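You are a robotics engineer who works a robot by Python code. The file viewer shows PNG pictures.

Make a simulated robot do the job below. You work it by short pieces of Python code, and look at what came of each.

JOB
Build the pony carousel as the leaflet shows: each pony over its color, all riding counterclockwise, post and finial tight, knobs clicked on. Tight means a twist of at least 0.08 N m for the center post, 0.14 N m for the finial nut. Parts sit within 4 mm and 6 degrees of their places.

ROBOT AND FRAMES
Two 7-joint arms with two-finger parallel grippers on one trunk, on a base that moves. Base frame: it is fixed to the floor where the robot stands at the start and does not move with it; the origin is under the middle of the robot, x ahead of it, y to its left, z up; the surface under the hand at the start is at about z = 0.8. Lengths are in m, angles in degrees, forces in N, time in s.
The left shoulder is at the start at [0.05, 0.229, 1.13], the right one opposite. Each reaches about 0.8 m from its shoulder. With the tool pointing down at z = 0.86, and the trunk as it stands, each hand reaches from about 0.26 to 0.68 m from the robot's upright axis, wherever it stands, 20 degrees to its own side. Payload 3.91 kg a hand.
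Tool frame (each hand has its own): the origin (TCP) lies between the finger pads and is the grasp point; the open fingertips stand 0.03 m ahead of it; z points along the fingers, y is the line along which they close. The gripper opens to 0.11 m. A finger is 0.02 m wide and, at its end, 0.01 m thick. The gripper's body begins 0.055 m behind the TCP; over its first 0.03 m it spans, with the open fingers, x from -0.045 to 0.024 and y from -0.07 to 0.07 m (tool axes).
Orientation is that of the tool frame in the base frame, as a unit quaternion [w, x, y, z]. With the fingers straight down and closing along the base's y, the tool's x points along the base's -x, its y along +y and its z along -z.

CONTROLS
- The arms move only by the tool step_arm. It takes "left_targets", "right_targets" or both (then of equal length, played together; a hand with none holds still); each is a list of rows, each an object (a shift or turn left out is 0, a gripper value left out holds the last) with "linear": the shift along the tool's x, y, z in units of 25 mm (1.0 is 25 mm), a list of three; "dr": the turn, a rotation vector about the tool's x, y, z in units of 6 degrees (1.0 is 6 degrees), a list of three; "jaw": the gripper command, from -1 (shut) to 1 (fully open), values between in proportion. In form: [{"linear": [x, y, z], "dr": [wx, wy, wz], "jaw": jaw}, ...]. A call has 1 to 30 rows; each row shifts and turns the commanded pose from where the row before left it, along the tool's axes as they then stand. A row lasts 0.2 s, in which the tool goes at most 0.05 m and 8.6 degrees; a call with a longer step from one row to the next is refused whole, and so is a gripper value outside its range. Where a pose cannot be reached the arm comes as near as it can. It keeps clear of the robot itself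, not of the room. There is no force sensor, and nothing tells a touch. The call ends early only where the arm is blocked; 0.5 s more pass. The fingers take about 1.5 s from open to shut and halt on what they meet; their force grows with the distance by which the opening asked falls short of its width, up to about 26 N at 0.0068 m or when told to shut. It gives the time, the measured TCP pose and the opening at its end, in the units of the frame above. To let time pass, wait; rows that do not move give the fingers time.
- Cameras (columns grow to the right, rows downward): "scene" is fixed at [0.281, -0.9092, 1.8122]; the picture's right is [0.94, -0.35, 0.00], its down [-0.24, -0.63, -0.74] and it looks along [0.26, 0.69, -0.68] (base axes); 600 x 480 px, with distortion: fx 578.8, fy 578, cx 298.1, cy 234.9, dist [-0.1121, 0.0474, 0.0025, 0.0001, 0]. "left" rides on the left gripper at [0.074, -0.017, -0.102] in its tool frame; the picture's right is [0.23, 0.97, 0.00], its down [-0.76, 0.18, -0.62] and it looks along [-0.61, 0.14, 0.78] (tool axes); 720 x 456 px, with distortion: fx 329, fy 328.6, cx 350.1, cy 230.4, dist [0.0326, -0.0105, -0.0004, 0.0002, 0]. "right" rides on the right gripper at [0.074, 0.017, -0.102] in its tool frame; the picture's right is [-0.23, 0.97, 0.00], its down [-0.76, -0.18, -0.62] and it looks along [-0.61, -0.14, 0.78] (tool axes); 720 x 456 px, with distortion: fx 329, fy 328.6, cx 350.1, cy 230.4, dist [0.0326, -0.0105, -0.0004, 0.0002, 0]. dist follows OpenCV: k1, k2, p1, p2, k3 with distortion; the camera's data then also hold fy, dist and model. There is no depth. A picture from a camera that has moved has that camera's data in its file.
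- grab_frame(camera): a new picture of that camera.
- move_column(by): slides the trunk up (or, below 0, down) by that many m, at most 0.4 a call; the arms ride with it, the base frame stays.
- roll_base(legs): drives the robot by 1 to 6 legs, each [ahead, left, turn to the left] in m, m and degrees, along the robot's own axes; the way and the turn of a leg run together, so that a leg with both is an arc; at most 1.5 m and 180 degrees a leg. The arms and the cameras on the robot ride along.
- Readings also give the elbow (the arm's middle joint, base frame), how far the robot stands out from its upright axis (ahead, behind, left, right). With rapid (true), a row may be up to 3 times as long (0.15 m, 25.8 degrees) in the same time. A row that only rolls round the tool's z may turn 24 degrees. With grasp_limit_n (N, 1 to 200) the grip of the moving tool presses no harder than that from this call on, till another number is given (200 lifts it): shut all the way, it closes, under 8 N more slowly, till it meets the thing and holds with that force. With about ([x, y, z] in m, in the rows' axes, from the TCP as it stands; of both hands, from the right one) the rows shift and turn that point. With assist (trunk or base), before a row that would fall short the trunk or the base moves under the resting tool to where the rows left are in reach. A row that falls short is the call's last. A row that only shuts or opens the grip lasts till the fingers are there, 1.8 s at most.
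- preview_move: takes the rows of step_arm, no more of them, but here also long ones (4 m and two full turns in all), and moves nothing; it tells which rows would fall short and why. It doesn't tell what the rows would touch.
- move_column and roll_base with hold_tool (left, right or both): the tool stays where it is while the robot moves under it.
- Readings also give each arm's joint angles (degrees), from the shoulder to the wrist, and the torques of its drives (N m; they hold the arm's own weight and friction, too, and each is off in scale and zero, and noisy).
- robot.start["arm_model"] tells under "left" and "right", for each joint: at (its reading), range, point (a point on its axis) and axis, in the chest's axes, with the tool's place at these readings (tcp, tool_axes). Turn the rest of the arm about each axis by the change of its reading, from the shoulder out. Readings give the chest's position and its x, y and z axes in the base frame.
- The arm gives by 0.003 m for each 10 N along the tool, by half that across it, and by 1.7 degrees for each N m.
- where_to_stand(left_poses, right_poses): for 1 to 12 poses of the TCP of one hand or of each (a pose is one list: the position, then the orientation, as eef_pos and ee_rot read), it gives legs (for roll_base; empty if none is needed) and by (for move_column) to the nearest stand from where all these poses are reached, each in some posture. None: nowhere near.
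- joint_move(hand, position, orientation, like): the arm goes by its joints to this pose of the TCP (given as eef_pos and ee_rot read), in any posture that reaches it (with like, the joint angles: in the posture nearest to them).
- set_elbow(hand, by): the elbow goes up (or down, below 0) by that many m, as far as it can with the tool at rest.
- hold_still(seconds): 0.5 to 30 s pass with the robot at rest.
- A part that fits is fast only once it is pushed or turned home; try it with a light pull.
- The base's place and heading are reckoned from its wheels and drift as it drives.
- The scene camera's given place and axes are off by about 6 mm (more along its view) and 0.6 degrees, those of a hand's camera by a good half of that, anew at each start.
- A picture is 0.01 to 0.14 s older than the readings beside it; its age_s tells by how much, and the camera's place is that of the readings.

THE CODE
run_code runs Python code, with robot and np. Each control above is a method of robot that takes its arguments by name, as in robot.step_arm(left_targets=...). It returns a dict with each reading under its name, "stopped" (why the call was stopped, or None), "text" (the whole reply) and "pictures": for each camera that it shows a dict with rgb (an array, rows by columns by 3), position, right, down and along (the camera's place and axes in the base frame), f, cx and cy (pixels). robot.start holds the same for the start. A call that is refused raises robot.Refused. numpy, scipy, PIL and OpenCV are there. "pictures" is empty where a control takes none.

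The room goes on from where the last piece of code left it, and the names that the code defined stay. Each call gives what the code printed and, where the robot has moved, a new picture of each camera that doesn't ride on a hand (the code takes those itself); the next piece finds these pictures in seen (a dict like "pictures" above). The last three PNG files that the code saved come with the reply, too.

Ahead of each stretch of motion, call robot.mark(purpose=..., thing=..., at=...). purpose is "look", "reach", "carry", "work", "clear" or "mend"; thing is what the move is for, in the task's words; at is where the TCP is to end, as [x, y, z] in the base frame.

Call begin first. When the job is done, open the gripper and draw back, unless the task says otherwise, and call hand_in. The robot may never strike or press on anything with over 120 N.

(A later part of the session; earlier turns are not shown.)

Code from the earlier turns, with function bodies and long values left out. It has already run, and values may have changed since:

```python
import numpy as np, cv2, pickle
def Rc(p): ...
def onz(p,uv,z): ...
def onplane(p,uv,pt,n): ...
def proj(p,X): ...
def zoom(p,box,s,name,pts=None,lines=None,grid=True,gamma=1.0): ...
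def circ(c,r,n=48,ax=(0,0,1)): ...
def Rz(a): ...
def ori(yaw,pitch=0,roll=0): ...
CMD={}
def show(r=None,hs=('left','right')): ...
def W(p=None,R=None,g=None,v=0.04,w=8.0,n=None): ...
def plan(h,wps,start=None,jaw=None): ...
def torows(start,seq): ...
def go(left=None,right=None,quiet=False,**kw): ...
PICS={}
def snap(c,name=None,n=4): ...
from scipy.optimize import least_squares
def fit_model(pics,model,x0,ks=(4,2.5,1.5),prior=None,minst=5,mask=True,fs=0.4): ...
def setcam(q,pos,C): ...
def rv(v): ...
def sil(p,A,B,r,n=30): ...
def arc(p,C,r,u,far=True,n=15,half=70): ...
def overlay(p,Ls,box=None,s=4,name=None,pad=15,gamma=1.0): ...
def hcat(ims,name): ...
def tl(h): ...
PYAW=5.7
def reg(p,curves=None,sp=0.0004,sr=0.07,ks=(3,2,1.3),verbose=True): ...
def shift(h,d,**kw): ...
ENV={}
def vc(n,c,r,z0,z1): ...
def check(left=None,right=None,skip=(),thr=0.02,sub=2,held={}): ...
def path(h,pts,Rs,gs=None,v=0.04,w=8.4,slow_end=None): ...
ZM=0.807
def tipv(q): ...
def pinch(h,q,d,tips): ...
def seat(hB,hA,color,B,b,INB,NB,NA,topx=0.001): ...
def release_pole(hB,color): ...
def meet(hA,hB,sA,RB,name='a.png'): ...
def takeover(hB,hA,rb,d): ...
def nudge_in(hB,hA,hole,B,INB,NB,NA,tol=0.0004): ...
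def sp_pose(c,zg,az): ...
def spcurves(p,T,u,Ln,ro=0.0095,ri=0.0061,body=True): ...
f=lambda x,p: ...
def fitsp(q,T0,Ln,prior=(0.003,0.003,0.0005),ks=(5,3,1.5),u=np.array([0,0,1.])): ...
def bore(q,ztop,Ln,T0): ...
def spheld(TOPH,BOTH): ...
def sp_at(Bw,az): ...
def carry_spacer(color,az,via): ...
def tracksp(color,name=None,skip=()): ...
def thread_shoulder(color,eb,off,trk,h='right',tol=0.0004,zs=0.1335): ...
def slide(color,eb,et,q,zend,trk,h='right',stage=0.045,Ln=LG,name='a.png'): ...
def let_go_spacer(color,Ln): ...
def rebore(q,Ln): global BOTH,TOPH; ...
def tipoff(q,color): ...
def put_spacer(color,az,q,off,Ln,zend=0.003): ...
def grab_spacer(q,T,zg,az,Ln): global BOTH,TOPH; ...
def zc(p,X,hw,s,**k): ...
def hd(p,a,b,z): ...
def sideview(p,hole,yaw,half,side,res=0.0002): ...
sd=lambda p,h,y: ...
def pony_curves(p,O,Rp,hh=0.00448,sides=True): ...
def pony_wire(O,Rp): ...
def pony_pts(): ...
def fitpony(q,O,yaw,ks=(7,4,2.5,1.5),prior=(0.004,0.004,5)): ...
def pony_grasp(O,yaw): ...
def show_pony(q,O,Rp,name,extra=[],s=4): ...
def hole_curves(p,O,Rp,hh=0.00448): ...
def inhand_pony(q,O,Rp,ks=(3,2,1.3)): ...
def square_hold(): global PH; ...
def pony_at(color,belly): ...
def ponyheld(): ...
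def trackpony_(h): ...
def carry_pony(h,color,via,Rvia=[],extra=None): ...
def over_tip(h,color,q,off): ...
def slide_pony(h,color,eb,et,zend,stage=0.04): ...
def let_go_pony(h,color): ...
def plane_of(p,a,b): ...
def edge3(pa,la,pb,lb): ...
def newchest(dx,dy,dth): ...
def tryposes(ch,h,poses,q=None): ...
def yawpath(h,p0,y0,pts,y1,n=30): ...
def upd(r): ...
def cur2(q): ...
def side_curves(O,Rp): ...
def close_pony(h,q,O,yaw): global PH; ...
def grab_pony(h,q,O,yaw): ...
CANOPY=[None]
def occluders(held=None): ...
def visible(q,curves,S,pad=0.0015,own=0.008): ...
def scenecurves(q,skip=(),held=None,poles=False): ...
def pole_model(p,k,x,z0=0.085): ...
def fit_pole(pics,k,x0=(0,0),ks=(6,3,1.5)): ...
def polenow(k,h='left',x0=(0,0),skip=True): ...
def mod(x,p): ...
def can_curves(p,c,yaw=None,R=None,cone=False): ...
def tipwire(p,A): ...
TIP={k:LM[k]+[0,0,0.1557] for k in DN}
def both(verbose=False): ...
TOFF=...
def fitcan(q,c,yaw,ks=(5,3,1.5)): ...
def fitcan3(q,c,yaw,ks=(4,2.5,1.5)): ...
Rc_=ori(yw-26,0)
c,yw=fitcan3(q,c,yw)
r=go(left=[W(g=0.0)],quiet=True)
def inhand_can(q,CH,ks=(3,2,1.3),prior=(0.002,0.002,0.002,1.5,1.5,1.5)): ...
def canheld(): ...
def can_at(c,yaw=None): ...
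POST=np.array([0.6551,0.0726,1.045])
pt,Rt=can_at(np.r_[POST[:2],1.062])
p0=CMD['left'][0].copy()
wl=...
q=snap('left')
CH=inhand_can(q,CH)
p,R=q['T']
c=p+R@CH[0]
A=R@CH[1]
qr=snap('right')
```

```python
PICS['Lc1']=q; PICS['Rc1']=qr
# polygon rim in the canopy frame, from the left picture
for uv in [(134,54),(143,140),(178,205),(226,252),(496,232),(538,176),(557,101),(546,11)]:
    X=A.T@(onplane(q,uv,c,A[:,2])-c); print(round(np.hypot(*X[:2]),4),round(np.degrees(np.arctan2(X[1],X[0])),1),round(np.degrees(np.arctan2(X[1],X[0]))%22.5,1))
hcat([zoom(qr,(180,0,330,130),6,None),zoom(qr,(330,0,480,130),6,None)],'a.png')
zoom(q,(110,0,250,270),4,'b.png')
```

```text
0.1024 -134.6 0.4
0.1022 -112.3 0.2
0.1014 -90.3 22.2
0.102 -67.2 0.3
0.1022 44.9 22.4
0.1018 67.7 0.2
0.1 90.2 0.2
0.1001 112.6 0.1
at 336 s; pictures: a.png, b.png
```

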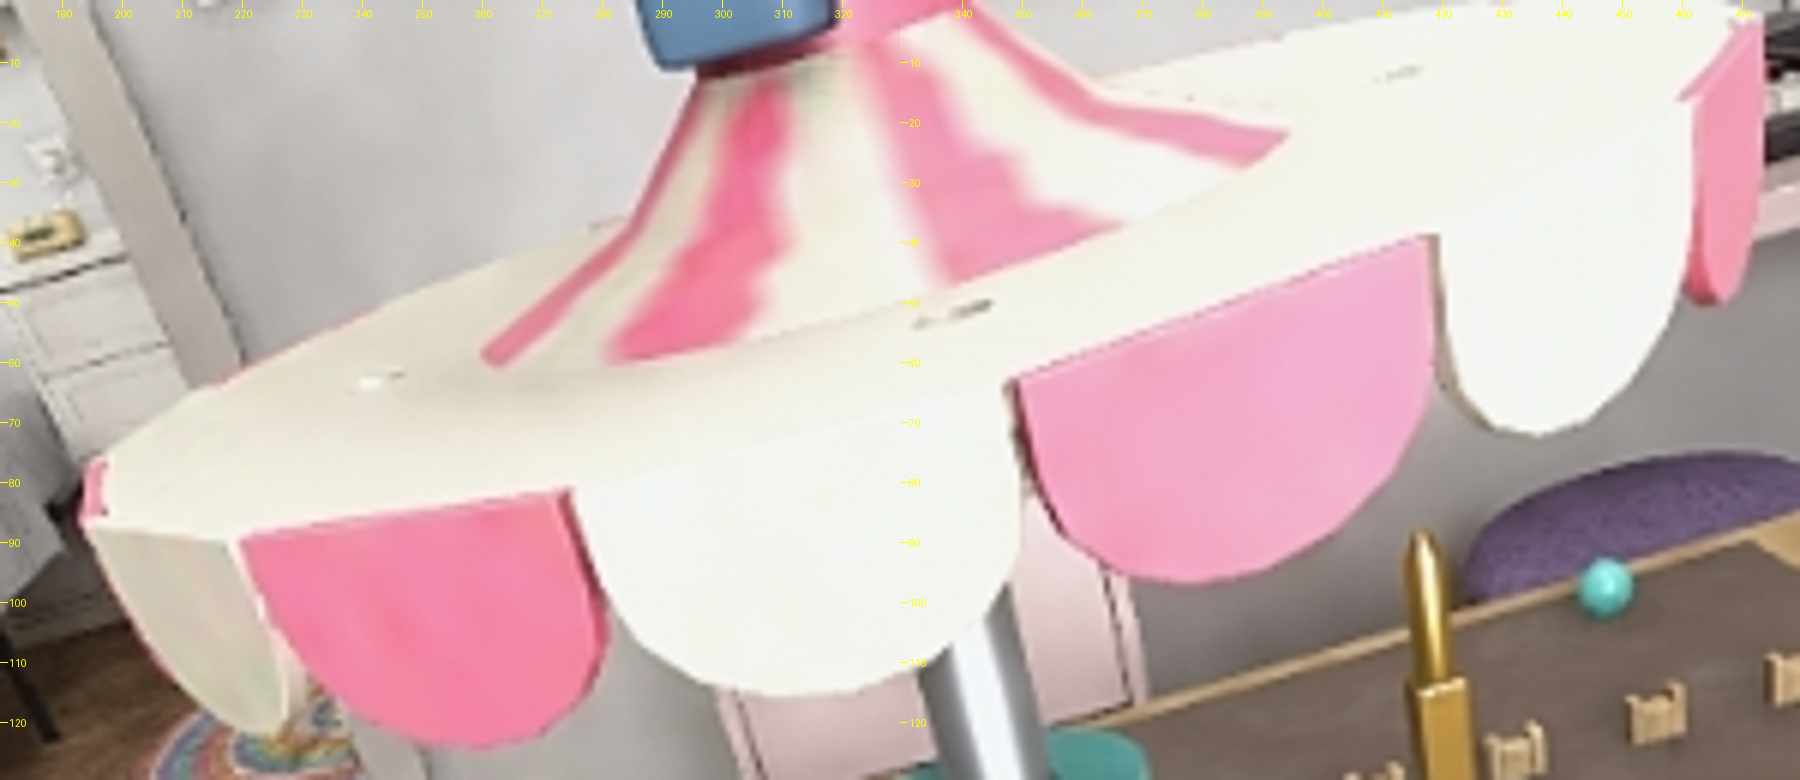

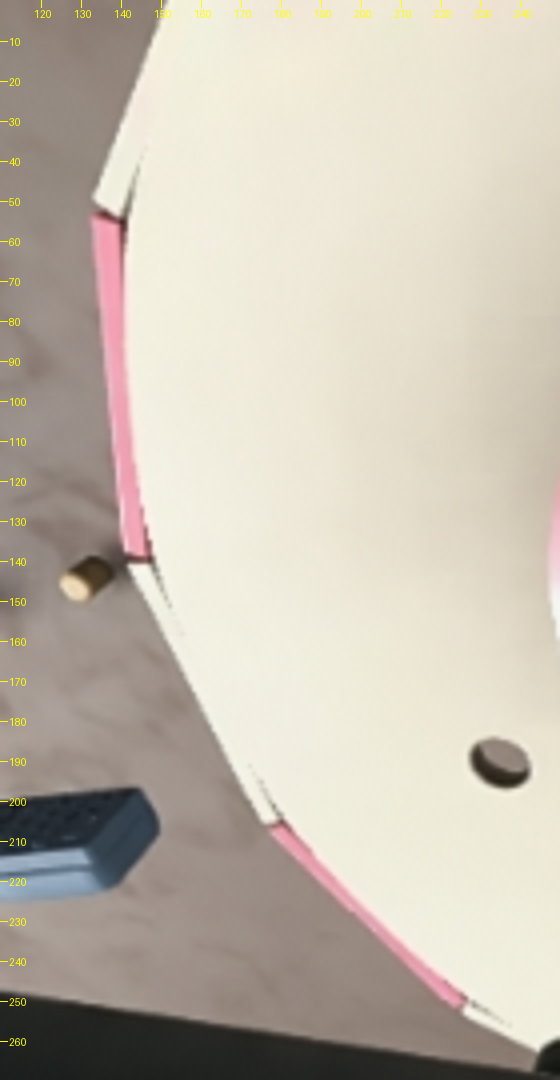

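```python
def canpts(c,A):
    V=[0.1023*Rz(a)[:,0] for a in (-157.5,-135,-112.5,-90,-67.5,-45)]+[0.066*Rz(a)[:,0] for a in (-90,180,0)]
    return c+np.array(V)@A.T
UV=np.array([(194,86.5),(218.5,89.3),(274.8,81),(348.3,62.8),(418.5,38.6),(461.3,16),(338.6,51.7),(243,62.8),(412.5,12)]); sg=np.array([1.5,0.7,0.5,0.5,0.5,1,0.4,0.6,0.7])
Rcam=PICS['Robs2']
def res(x): return np.r_[((proj(Rcam,canpts(c+x[:3],rv(np.radians(x[3:]))@A))-UV)/sg[:,None]).ravel(),x[:3]/0.002,x[3:]/0.3]
o=least_squares(res,np.zeros(6),x_scale=[1e-3]*3+[1]*3); print((o.x[:3]*1e3).round(2),o.x[3:].round(2),np.sqrt(np.diag(np.linalg.inv(o.jac.T@o.jac)))); print((proj(Rcam,canpts(c+o.x[:3],rv(np.radians(o.x[3:]))@A))-UV).round(1).T)
print('canopy centre',c+o.x[:3])
# post top from earlier registered pictures
for k,uv in (('Robs2',(330.5,63.5)),('Rt1',(315,58.5))):
    p=PICS[k]; print(k,onplane(p,uv,POST,np.array([0,1.,0])))
ims=[]
for k in ('Robs2','Rt1','Lt1','La2'):
    p=PICS[k]; u=proj(p,POST-[0,0,0.01]); ims.append(overlay(p,sil(p,POST-[0,0,0.014],POST,0.003,5)+sil(p,POST-[0,0,0.05],POST-[0,0,0.022],0.008,5)+[circ(POST,0.003)],box=(u[0]-30,u[1]-40,u[0]+30,u[1]+40),s=7))
hcat(ims,'a.png')
```

```text
[ 1.5  -0.31  1.01] [-0.05  0.07  0.  ] [0.0002 0.0006 0.0002 0.1573 0.1234 0.1569]
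[[ 0.9  1.2 -0.6  0.  -0.1  0.8  0.1 -0.6 -0.4]
 [-0.7 -0.6  0.4  0.1 -0.3  0.3 -0.   0.1  0.2]]
canopy centre [0.6571 0.0705 1.0645]
Robs2 [0.655  0.0726 1.0469]
Rt1 [0.6554 0.0726 1.0461]
at 336 s; pictures: a.png
```

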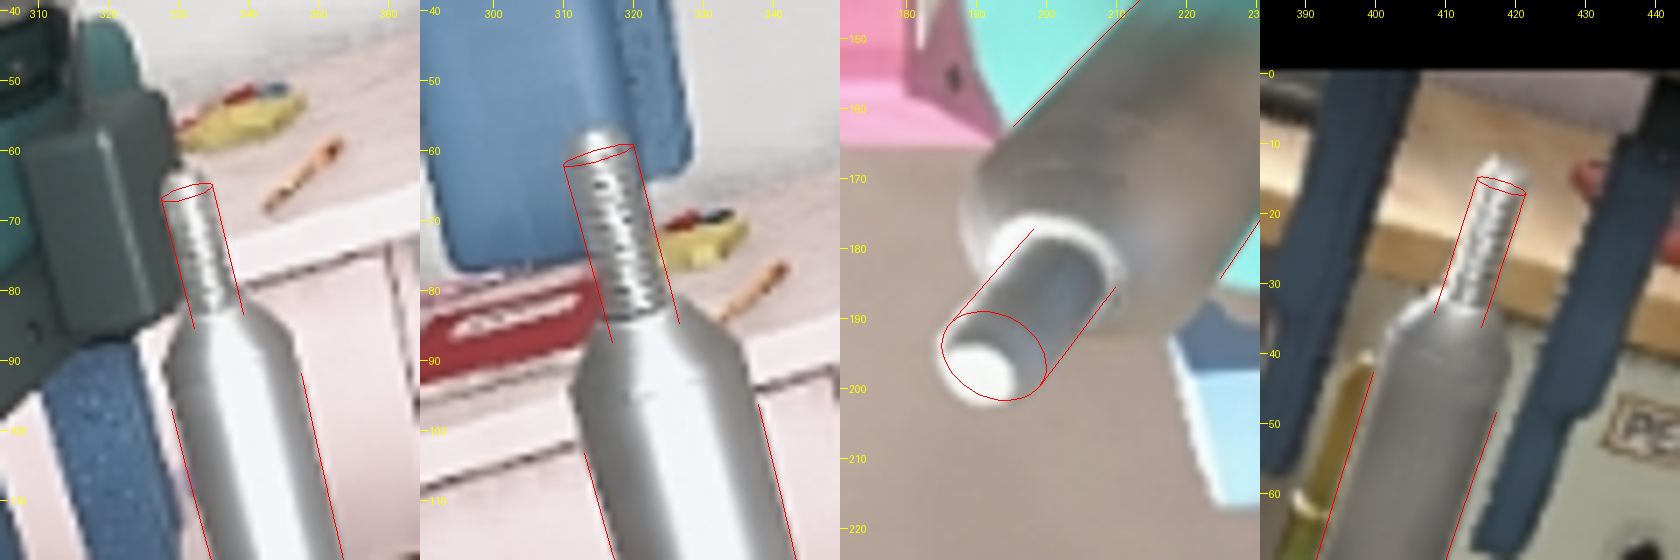

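```python
POST=np.array([0.6551,0.0726,1.0468]); LB=np.array([0.0014,-0.0006,0.0012]); TYAW=4.8
def trackcan(name=None):
    global CH
    q=snap('left'); CH=inhand_can(q,CH); p,R=q['T']; c=p+R@CH[0]; A=R@CH[1]
    print('canopy rel post mm',((c+LB-POST)[:2]*1e3).round(2),'z',round(c[2]+LB[2],4),'tilt',np.degrees(A[:2,2]).round(2),'yaw',round(np.degrees(np.arctan2(A[1,0],A[0,0])),2))
    if name:
        ims=[]
        for i in range(4):
            u=proj(q,c+A@Rz(90*i)[:,0]*0.066); k=('blue','yellow','purple','pink')[i]; ims.append(overlay(q,[circ(TIP[k]+np.r_[TOFF[k],0]-LB,0.0009,12)],box=(u[0]-18,u[1]-20,u[0]+18,u[1]+20),s=8))
        u=proj(q,c+A[:,2]*0.035); ims.append(overlay(q,[circ(POST-LB,0.002,12)],box=(u[0]-36,u[1]-40,u[0]+36,u[1]+40),s=4)); hcat(ims,name)
    return q,c+LB,A
CMD['left']=q['T']; pt,Rt=can_at(np.r_[POST[:2],1.040]-LB,TYAW)
go(left=[W(pt+[0,0,0.014],Rt,v=0.01),W(pt,v=0.007)],quiet=True)
q,c,A=trackcan('a.png')
qr=snap('right'); setcam(qr,Rcam['position'],Rc(Rcam)); overlay(qr,[circ(X,0.0005,6) for X in canpts(c,A)]+[circ(c,0.0519,60,A[:,2])],box=(160,0,520,200),s=4,name='b.png')
```

```text
in hand: shift [ 0.01 -0.01 -0.01] turn [-0.02 -0.05 -0.01] {'n': 169, 'mad': 0.14486834792766323, 'inl': 0.9230769230769231}
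canopy rel post mm [1.4  3.15] z 1.0413 tilt [-0.36 -0.09] yaw 4.67
at 337 s; pictures: scene, a.png, b.png
```

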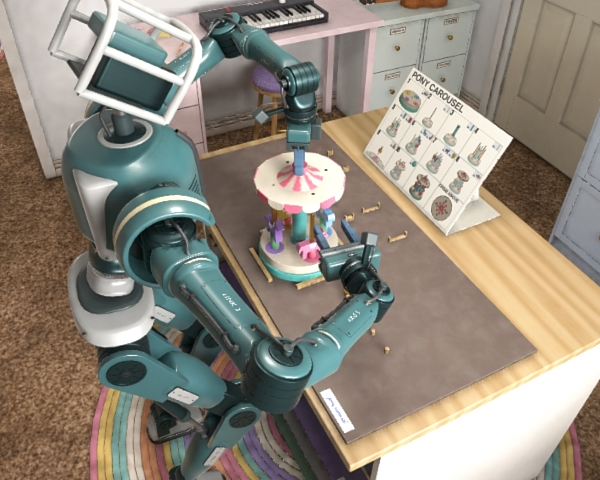

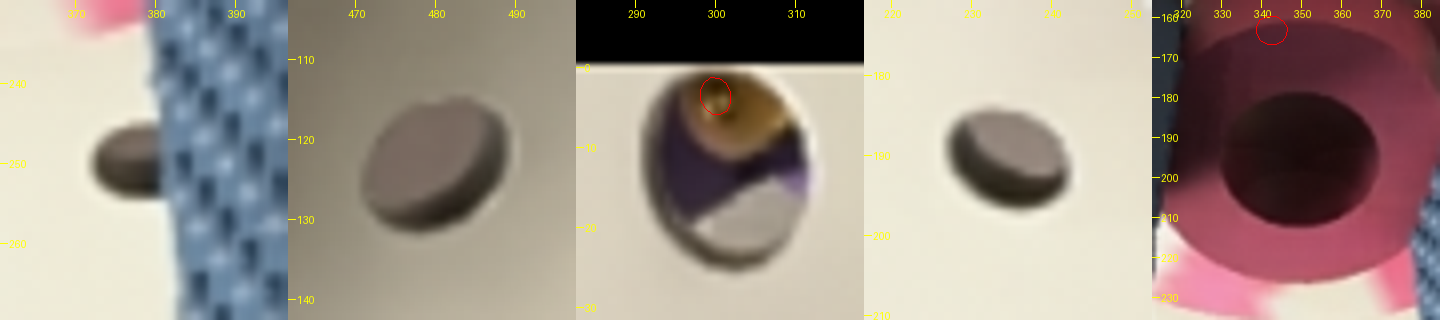

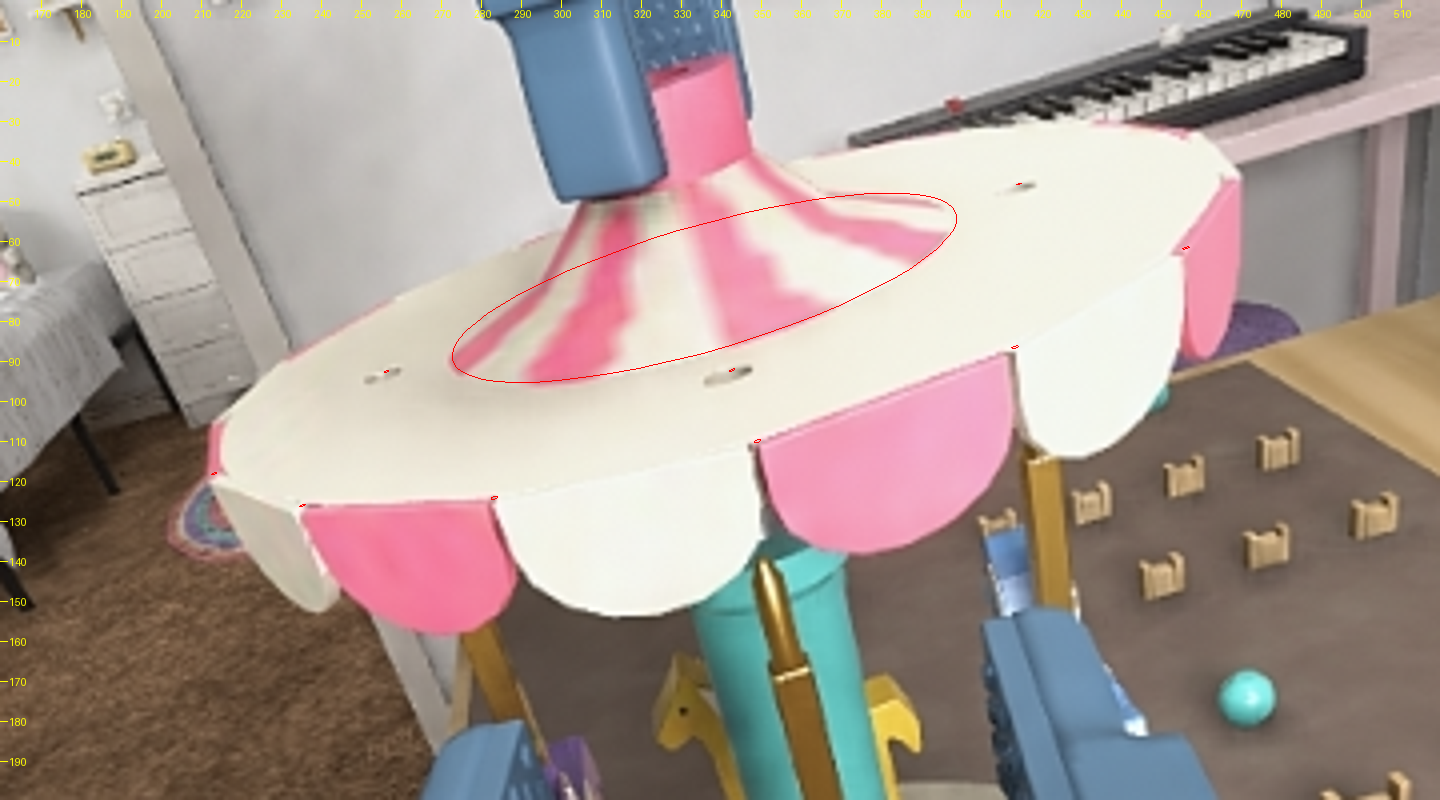

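```python
def canstep(c,A,z,gain=0.85,v=0.005,first=0.25):
    e=(POST-c)[:2]*gain; dy=TYAW-np.degrees(np.arctan2(A[1,0],A[0,0])); dR=rv(np.cross(A[:,2],[0,0,1])*0.5)@Rz(dy*0.7)
    p,R=CMD['left']; cc=p+R@CH[0]; R1=dR@R; dz=z-c[2]
    go(left=[W(cc+np.r_[e,dz*first]-R1@CH[0],R1,v=v),W(cc+np.r_[e,dz]-R1@CH[0],v=v)],quiet=True)
canstep(c-[0.0003,0,0],A,1.034); q,c,A=trackcan('a.png')
```

```text
in hand: shift [-0.01 -0.    0.01] turn [-0.01  0.01 -0.01] {'n': 168, 'mad': 0.1362452392046926, 'inl': 0.9285714285714286}
canopy rel post mm [0.25 0.46] z 1.0327 tilt [-0.33 -0.09] yaw 4.66
at 338 s; pictures: scene, a.png
```

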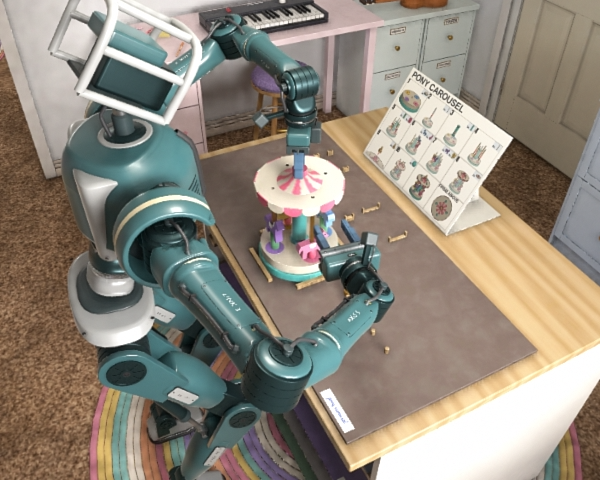

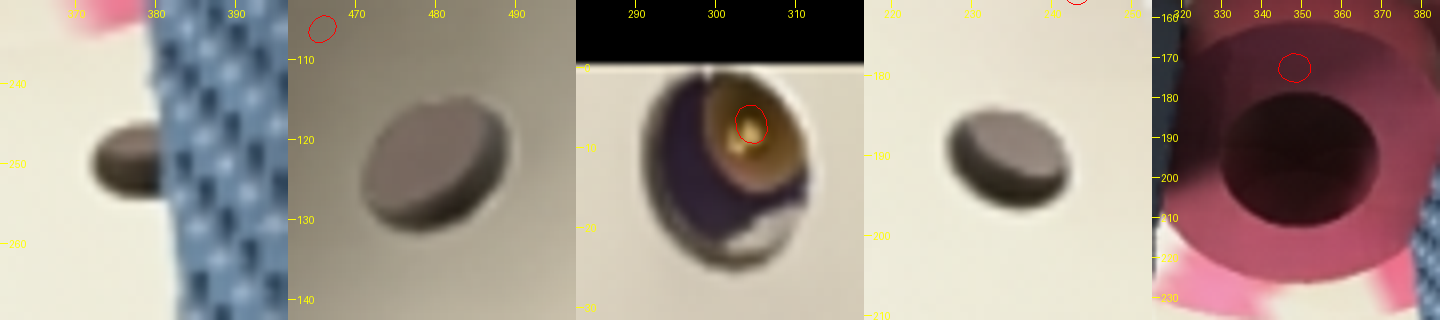

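```python
canstep(c,A,1.0165,gain=0.5,v=0.005); q,c,A=trackcan('a.png'); show(hs=['left'])
```

```text
in hand: shift [-0.02  0.01  0.02] turn [-0.01  0.04  0.05] {'n': 169, 'mad': 0.13629560339536997, 'inl': 0.9467455621301775}
canopy rel post mm [-0.35 -0.21] z 1.0161 tilt [ 0.22 -0.11] yaw 5.13
t 339.4 stopped None chest [0.2736, 0.0678, 1.1425]
  left [0.653  0.0731 1.0671] z [-0.007  0.008 -1.   ] gap 0.0293  err mm [ 0.5  2.5 -0.8] deg [ 0.28 -0.15  0.11] 
     q [111.8, 15.4, -93.0, 100.3, -68.6, 89.5, -122.0] tq [13.01, 1.62, 5.97, -1.52, 0.03, 0.39, 0.04]
at 339 s; pictures: scene, a.png
```

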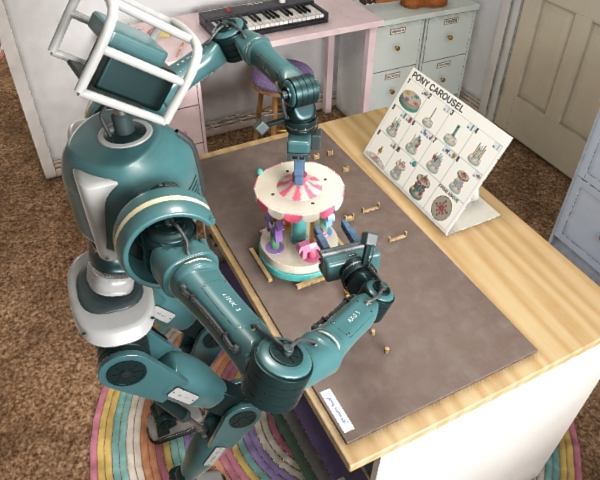

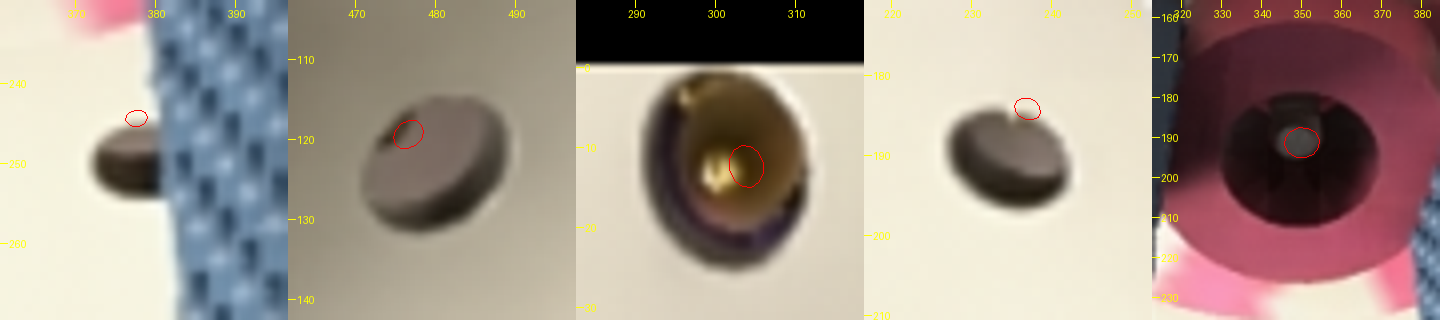

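```python
canstep(c,A,1.005,gain=0.0,v=0.003); q,c,A=trackcan('a.png'); show(hs=['left'])
qr=snap('right'); zoom(qr,(220,60,480,220),5,'b.png')
```

```text
in hand: shift [ 0.03 -0.01  0.  ] turn [ 0.02 -0.1  -0.07] {'n': 168, 'mad': 0.1599153764541622, 'inl': 0.8988095238095238}
canopy rel post mm [0.22 0.05] z 1.0035 tilt [ 0.09 -0.05] yaw 4.59
t 340.5 stopped None chest [0.2735, 0.0679, 1.1424]
  left [0.6535 0.0735 1.0543] z [-0.007  0.006 -1.   ] gap 0.0293  err mm [ 1.1  2.8 -2.5] deg [ 0.22 -0.02 -0.14] 
     q [111.3, 15.4, -94.6, 101.0, -69.3, 87.7, -122.4] tq [13.88, 0.68, 6.71, -2.13, 0.05, 0.1, 0.01]
at 341 s; pictures: scene, a.png, b.png
```

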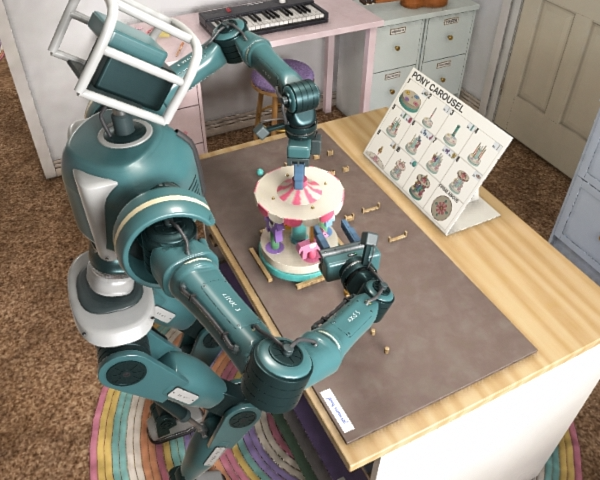

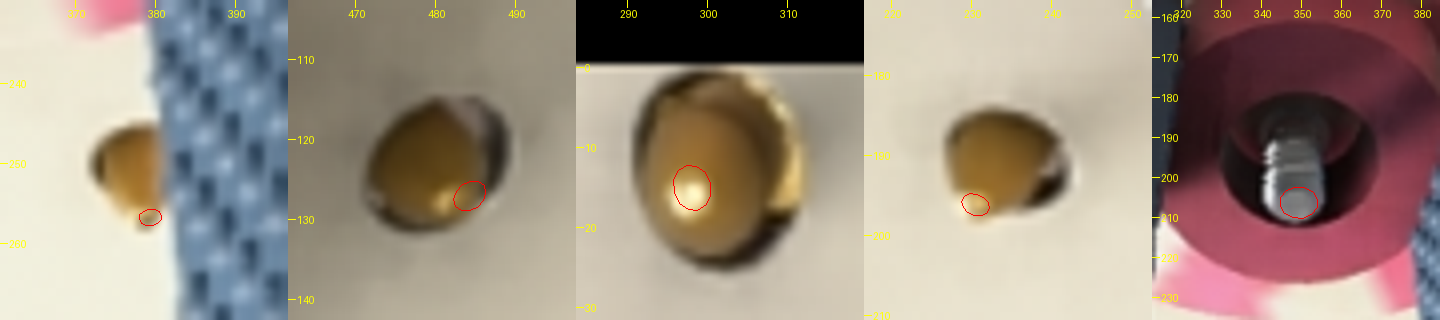

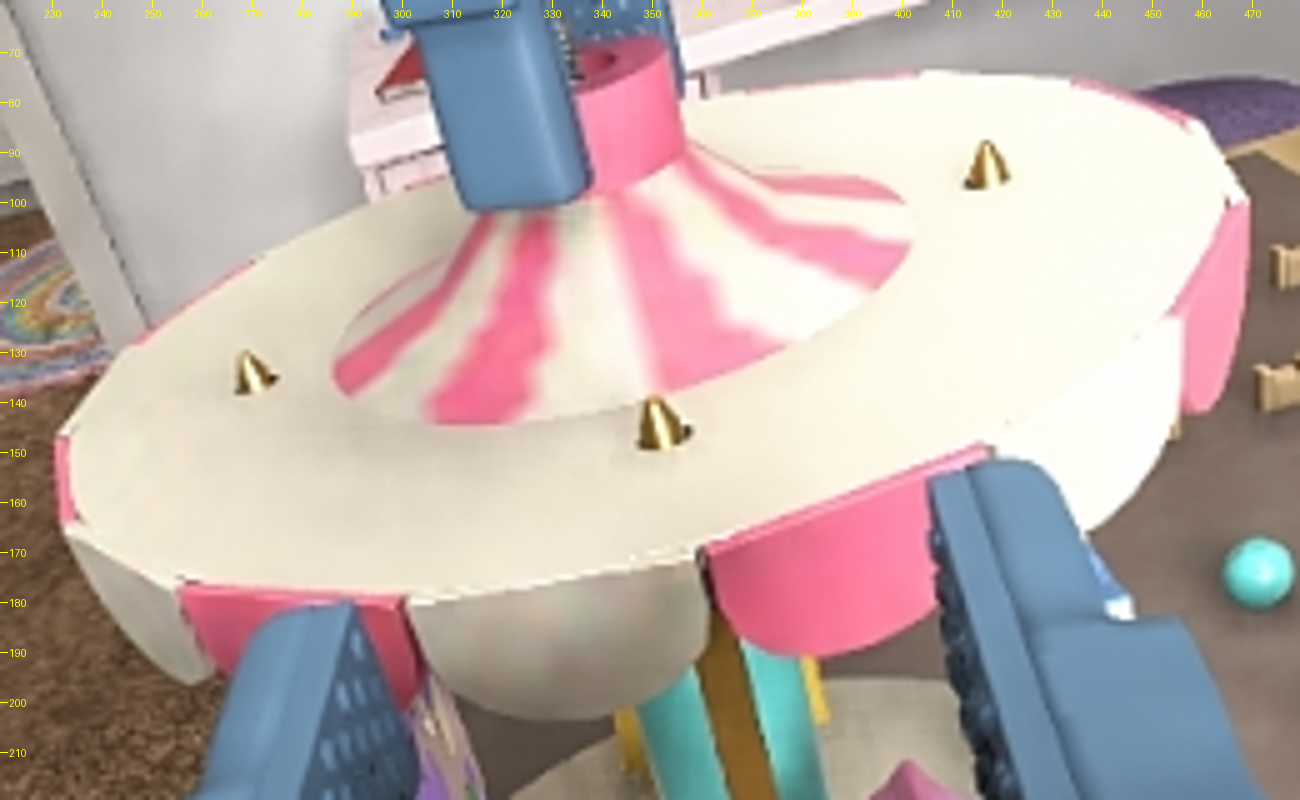

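```python
TYAW=5.1
canstep(c,A,0.9965,gain=0.0,v=0.003); q,c,A=trackcan(); show(hs=['left']); z1=c[2]
go(left=[shift('left',[0,0,-0.004],v=0.002)],quiet=True); q,c,A=trackcan('a.png'); show(hs=['left']); print('went down',z1-c[2])
qr=snap('right'); zoom(qr,(220,60,480,220),5,'b.png')
```

```text
in hand: shift [-0.03  0.02  0.  ] turn [ 0.    0.04 -0.01] {'n': 164, 'mad': 0.16640205459958307, 'inl': 0.8658536585365854}
canopy rel post mm [-0.43  1.48] z 0.9993 tilt [0.04 0.07] yaw 5.03
t 341.4 stopped None chest [0.2733, 0.0679, 1.1425]
  left [0.6532 0.074  1.0503] z [-0.005  0.003 -1.   ] gap 0.0293  err mm [0.8 3.3 0.5] deg [ 0.11 -0.06 -0.02] 
     q [111.0, 15.4, -94.9, 101.5, -69.8, 87.1, -121.6] tq [12.46, 0.65, 4.72, -1.79, -0.04, 0.2, 0.09]
in hand: shift [-0. -0. -0.] turn [0.01 0.01 0.02] {'n': 164, 'mad': 0.1666721739149051, 'inl': 0.8841463414634146}
canopy rel post mm [-0.5   1.34] z 0.9993 tilt [-0.05  0.08] yaw 5.05
t 342.0 stopped None chest [0.2729, 0.068, 1.1426]
  left [0.653  0.0739 1.0502] z [-0.003  0.003 -1.   ] gap 0.0293  err mm [0.6 3.2 4.4] deg [ 0.09 -0.17 -0.02] 
     q [110.9, 15.4, -94.9, 101.5, -69.9, 87.1, -121.5] tq [9.82, 0.03, 3.05, -0.54, -0.06, -0.1, 0.04]
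went down 3.512534405236689e-05
at 342 s; pictures: scene, a.png, b.png
```

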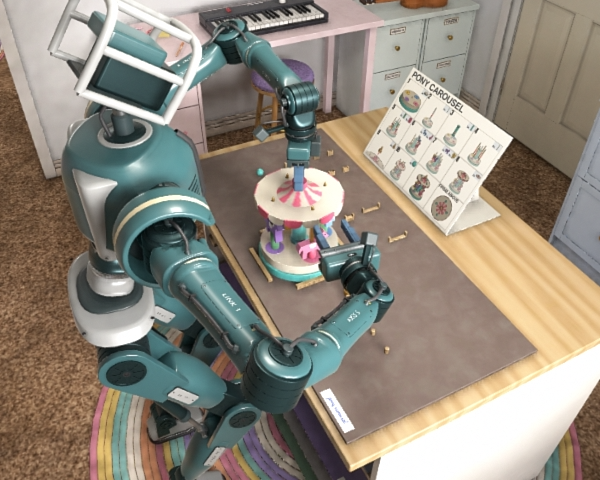

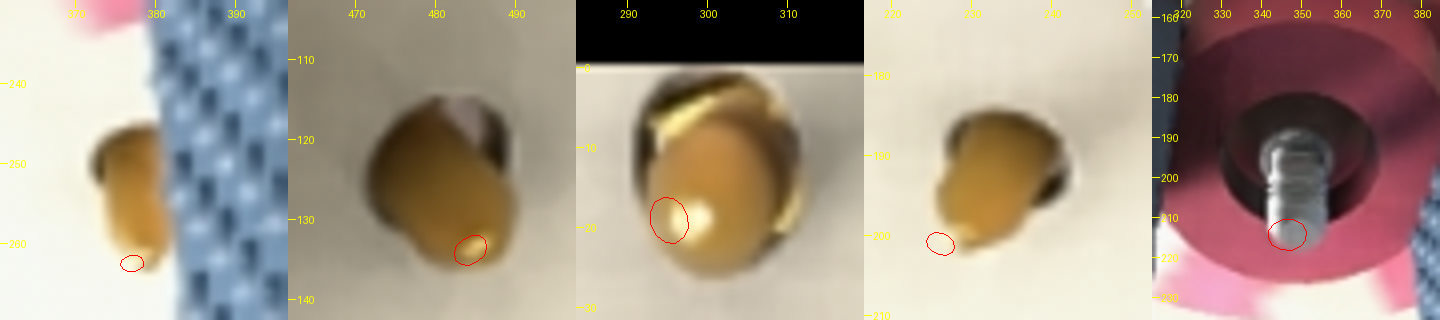

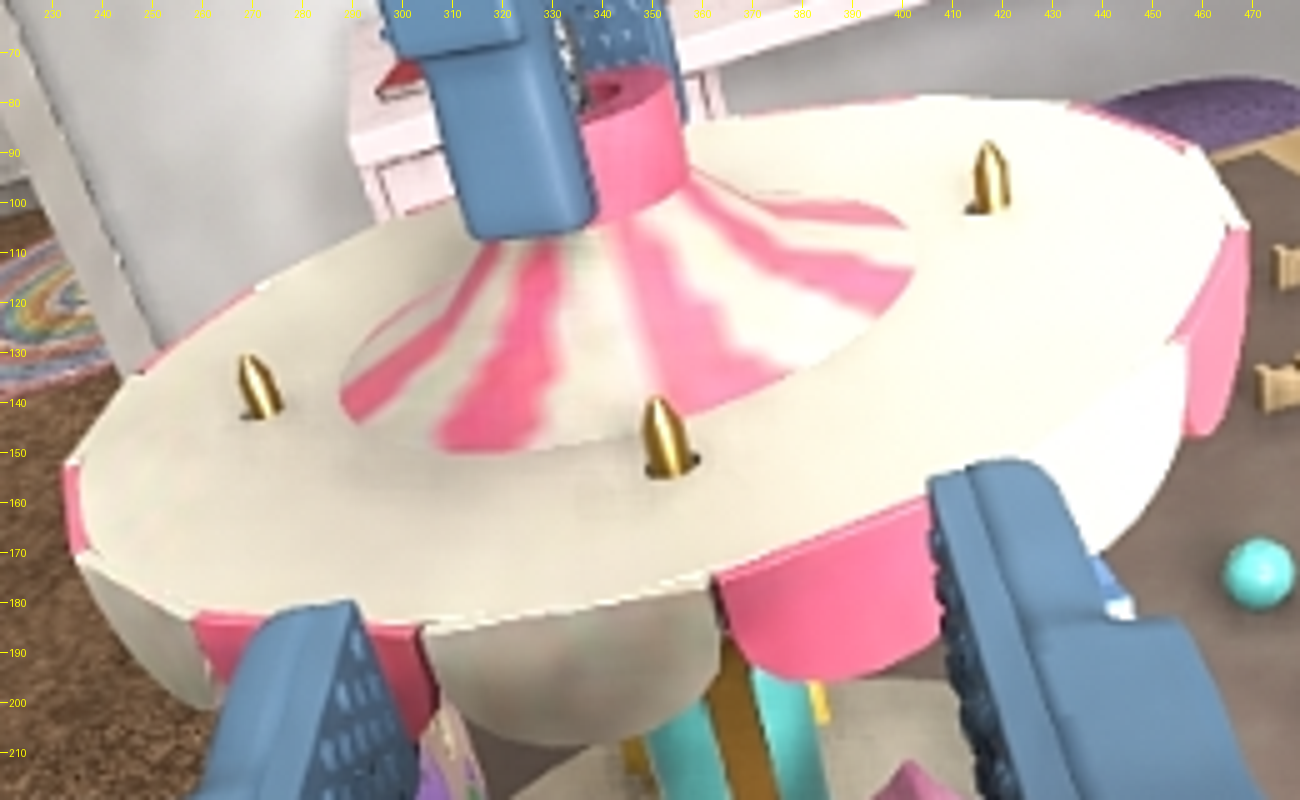

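```python
robot.mark(purpose='clear',thing='canopy',at=[0.65,0.26,1.03])
go(left=[shift('left',[0,0.001,0.0035]),W(g=0.052)],quiet=True)
q=snap('left'); cw,yw=fitcan3(q,c-LB,5.1); cw=cw+LB; print('canopy after release',cw,yw); CANW=np.r_[cw[:2],cw[2]]; CANOPY[0]=CANW
vc('canopy',CANW,0.103,CANW[2]-0.024,CANW[2]); vc('canopycone',CANW,0.035,CANW[2],CANW[2]+0.009); vc('canopyhub',CANW,0.0175,CANW[2],CANW[2]+0.035); vc('post',POST,0.0035,1.0,1.047)
tl('left'); tl('right'); p0,R0=CMD['left']; pr0,Rr0=CMD['right']
FIN=np.array([0.713,-0.10,0.807]); Rf=ori(-135,0)
wl=path('left',[p0+[0,0,0.035],[0.652,0.12,1.095],[0.652,0.21,1.075],[0.652,0.255,1.035]],[(1,R0),(2,ori(10,-15)),(4,ori(-88,88,180))],v=0.03)
wr=path('right',[[0.675,-0.14,1.015],[0.715,-0.135,0.955],FIN+[0.004,-0.004,0.095]],[(0.9,Rf)],[(0.3,0.044)],v=0.03)
print(check(left=wl,right=wr))
full=wr+plan('right',[W(FIN+[0,0,0.032])],start=wr[-1][:2],jaw=wr[-1][2]); check(right=full)
print(robot.preview_move(left_targets=torows(CMD['left'],wl))['text']); print(robot.preview_move(right_targets=torows(CMD['right'],full))['text'])
p=PICS['La2']; zoom(p,(285,110,345,160),14,'a.png')
```

```text
canopy [0.6533 0.0735 0.9978] 5.12 {'n': 188, 'mad': 0.18837268202079976, 'inl': 0.8882978723404256}
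canopy after release [0.6547 0.0729 0.999 ] 5.11789767440906
left rows 19 ik err 0.0000 q end [  75.   76.  -92.  112.   -2.   53. -106.] min margin [56. 38. 52. 32. 97. 21. 50.]
right rows 19 ik err 0.0001 q end [ 111.   39. -127.  107.  -80.   64.   17.] min margin [56. 62. 20. 28. 84. 51. 69.]
  close: {'l:canopyhub': (0.0077, 0, 'f-t'), 'l:post': (0.0146, 3, 'f-t'), 'r:finial': (0.0172, 18, 'f-t')}
True
right rows 15 ik err 0.0001 q end [ 104.   36. -130.  105.  -86.   57.   21.] min margin [56. 59. 17. 28. 78. 51. 69.]
  close: {'r:mat': (0.002, 14, 'f+t'), 'r:finial': (0.004, 13, 'f-t'), 'r:kA': (0.0049, 14, 'f+')}
every row is in reach
every row is in reach
at 343 s; pictures: scene, a.png
```

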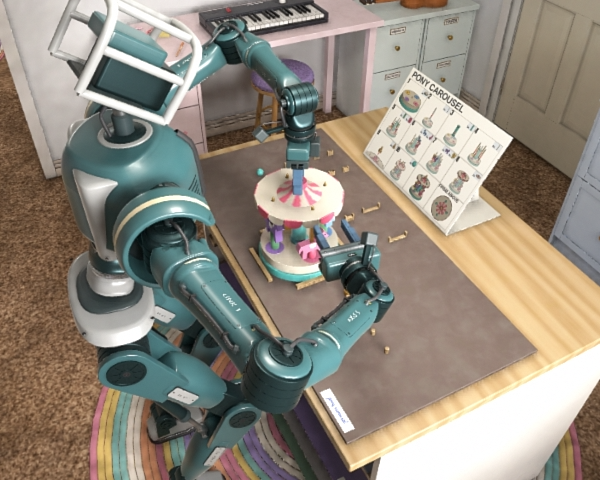

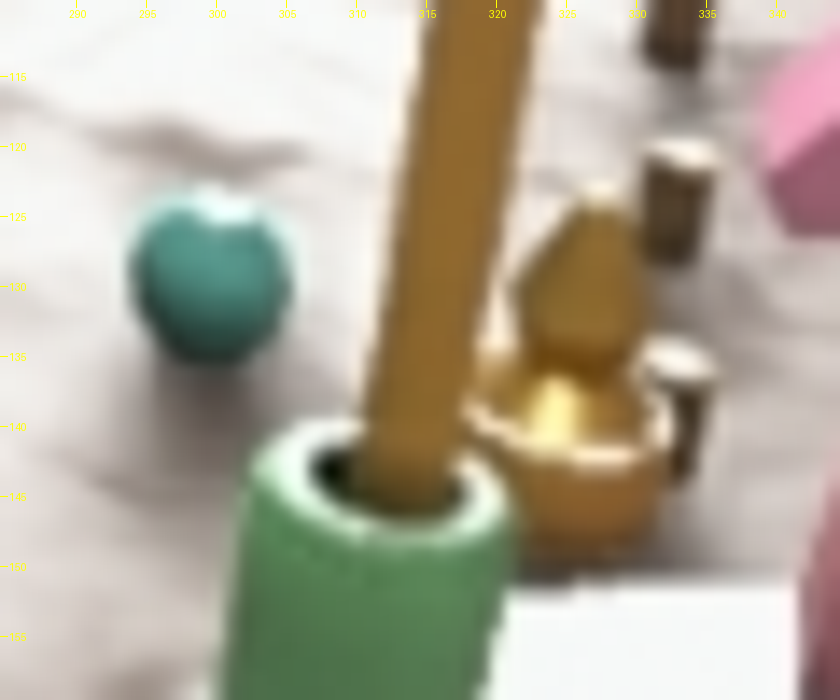

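```python
robot.mark(purpose='reach',thing='finial nut',at=(FIN+[0,0,0.032]).tolist())
go(left=wl,right=wr)
qr=snap('right','Rfin'); ql=snap('left','Lobs3'); reg(ql,scenecurves(ql),sp=0.0007,sr=0.1)
zoom(qr,(240,40,460,240),5,'a.png'); overlay(ql,can_curves(ql,CANW,5.1,cone=True)+[circ(POST,0.002)]+scenecurves(ql),box=(200,20,520,300),s=4,name='b.png')
```

```text
t 347.2 stopped None chest [0.272, 0.0671, 1.1402]
  left [0.6525 0.2544 1.0351] z [ 0.036 -0.999 -0.036] gap 0.0525  err mm [ 0.5 -0.6  0.1] deg [0.06 0.19 0.07] 
     q [76.8, 76.4, -93.6, 112.2, -1.3, 53.1, -105.7] tq [9.26, 1.36, 6.2, 0.72, 0.85, 0.49, -0.04]
  right [ 0.7162 -0.1064  0.9005] z [-0.003  0.001 -1.   ] gap 0.0437  err mm [-0.8 -2.4 -1.5] deg [ 0.06  0.15 -0.08] 
     q [109.3, 40.2, -124.0, 107.3, -81.3, 65.8, 17.5] tq [10.01, -0.62, 6.88, -1.63, 0.07, -0.01, -0.03]
reg left [ 0.21  0.02 -0.08] [ 0.01 -0.02  0.03] 34 0.2 1.0
at 347 s; pictures: scene, a.png, b.png
```

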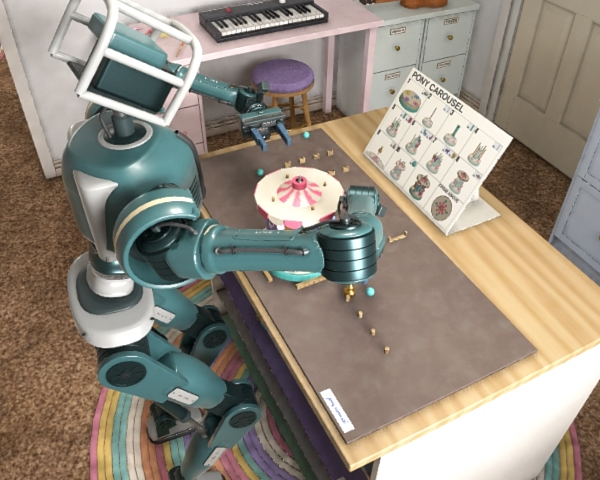

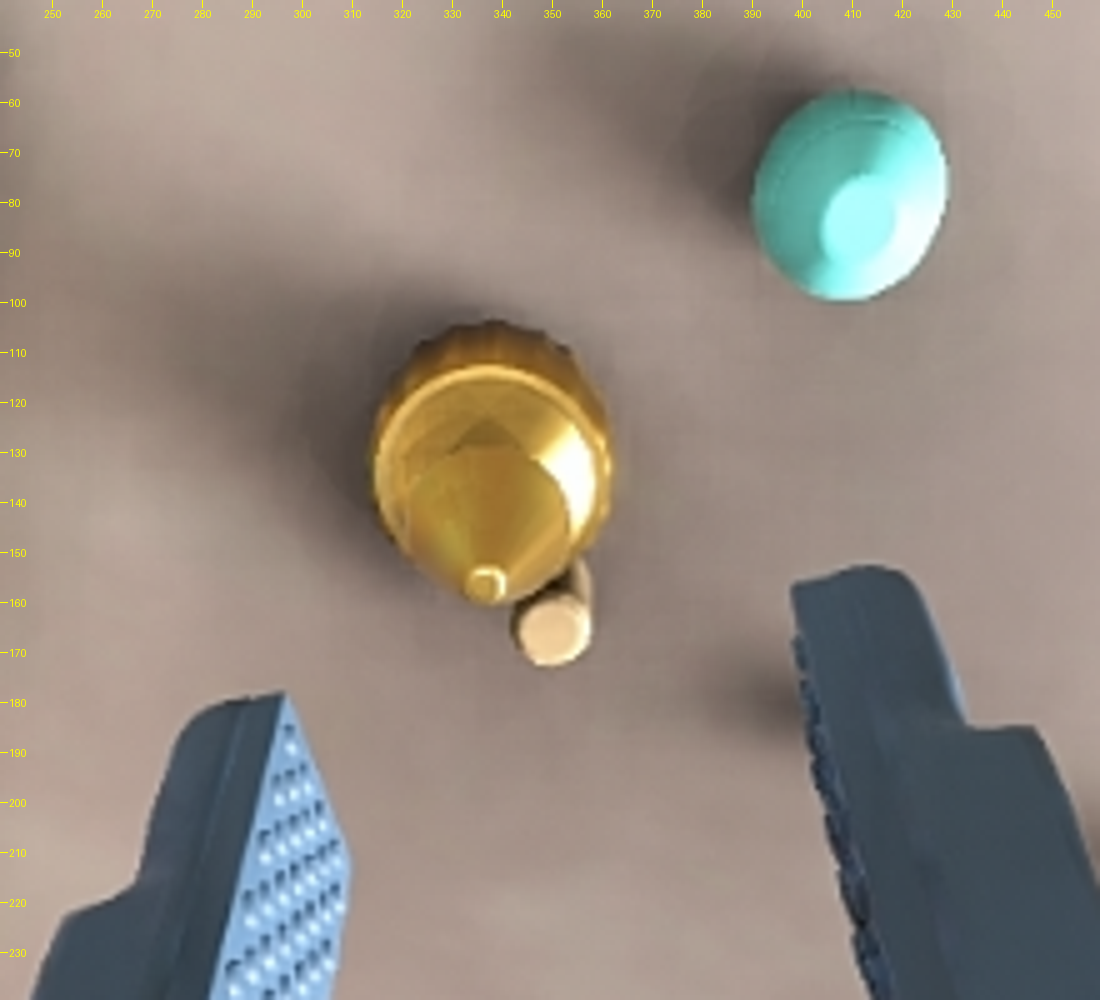

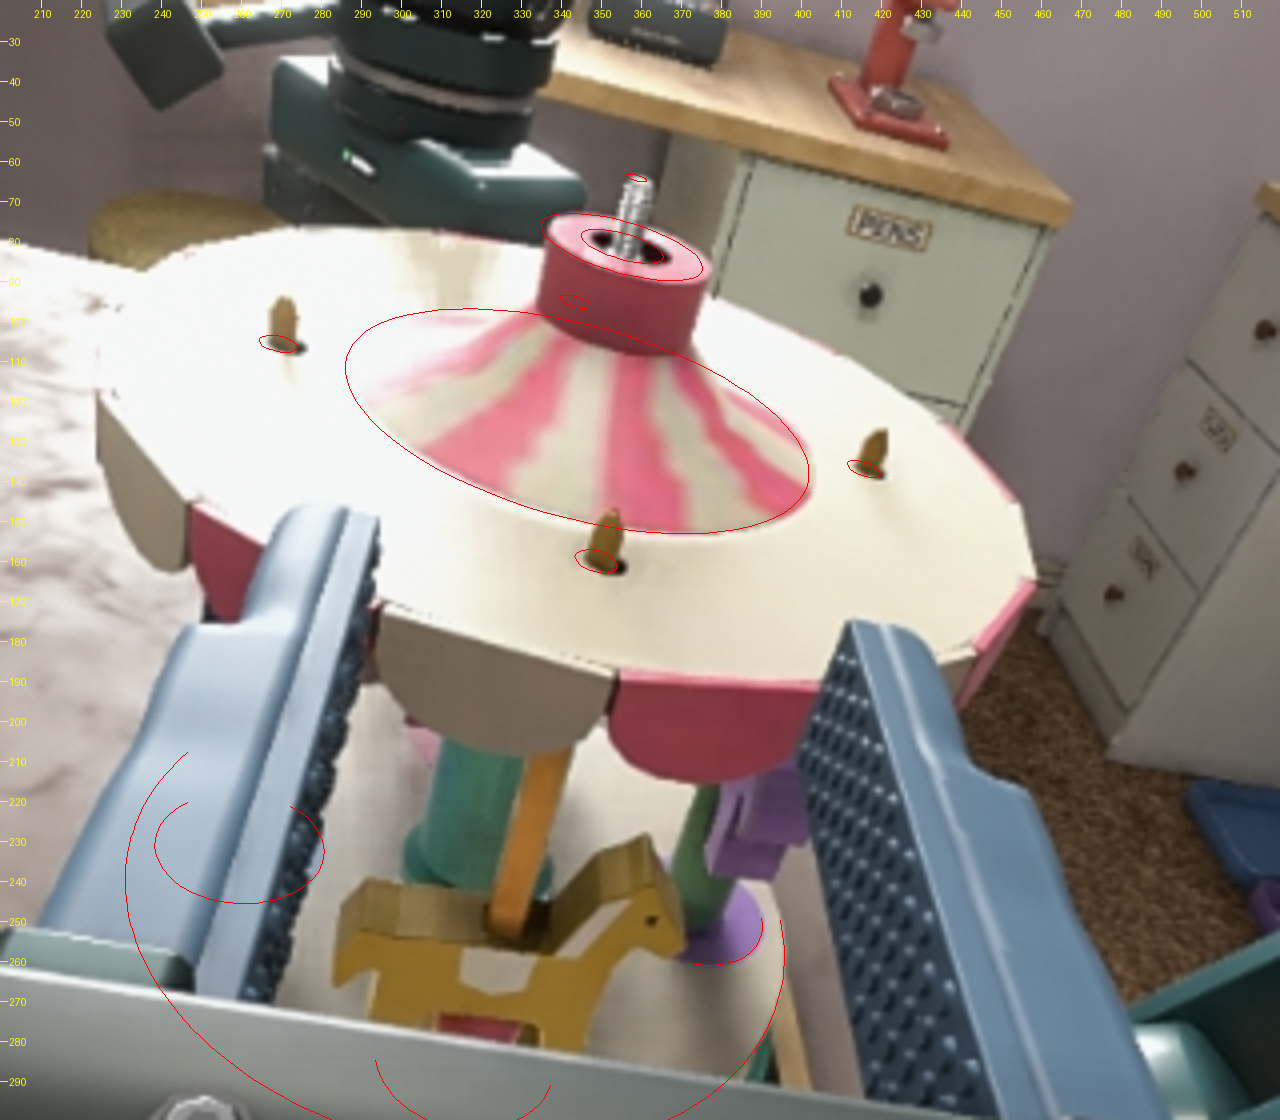

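```python
q=qr
def fin_mod(x,p):
    c=np.array([x[0],x[1],ZM]); return [arc(p,c,x[2],(0,0,1),False,30)[4:-4],circ(c+[0,0,x[3]],x[4],50)[:],circ(c+[0,0,x[5]],x[6],16)]+sil(p,c+[0,0,0.001],c+[0,0,x[3]-0.001],x[2],8)
b=onz(q,(338,104),ZM); print(b)
for h_ in (0.012,0.014,0.016): print(h_,onz(q,(338,135),ZM+h_), np.linalg.norm(onz(q,(315,135),ZM+h_)-onz(q,(361.5,133),ZM+h_))/2)
for h_ in (0.036,0.04,0.044,0.048): print(h_,onz(q,(336.5,156),ZM+h_))
c0=onz(q,(338,135),ZM+0.014)
x,info=fit_model([q],fin_mod,[c0[0],c0[1],0.0135,0.014,0.0128,0.042,0.002],ks=(4,2.5,1.5),prior=[0.003,0.003,0.001,0.003,0.001,0.005,0.0005]); print(x.round(4),info)
overlay(q,fin_mod(x,q),box=(300,90,380,180),s=10,name='a.png')
print('peg',onz(q,(350,165.5),ZM+0.016),onz(q,(350,165.5),ZM+0.012))
```

```text
[ 0.7263 -0.0903  0.807 ]
0.012 [ 0.7148 -0.0974  0.819 ] 0.013313929589823394
0.014 [ 0.7155 -0.097   0.821 ] 0.013167699142634784
0.016 [ 0.7163 -0.0967  0.823 ] 0.013021468695446138
0.036 [ 0.7135 -0.098   0.843 ]
0.04 [ 0.7152 -0.0972  0.847 ]
0.044 [ 0.7169 -0.0963  0.851 ]
0.048 [ 0.7187 -0.0954  0.855 ]
[ 0.7153 -0.0973  0.0131  0.0156  0.0133  0.0407  0.002 ] {'n': 106, 'mad': 0.26882250098370664, 'inl': 0.8113207547169812}
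peg [ 0.7039 -0.1123  0.823 ] [ 0.7021 -0.1134  0.819 ]
at 347 s; pictures: a.png
```

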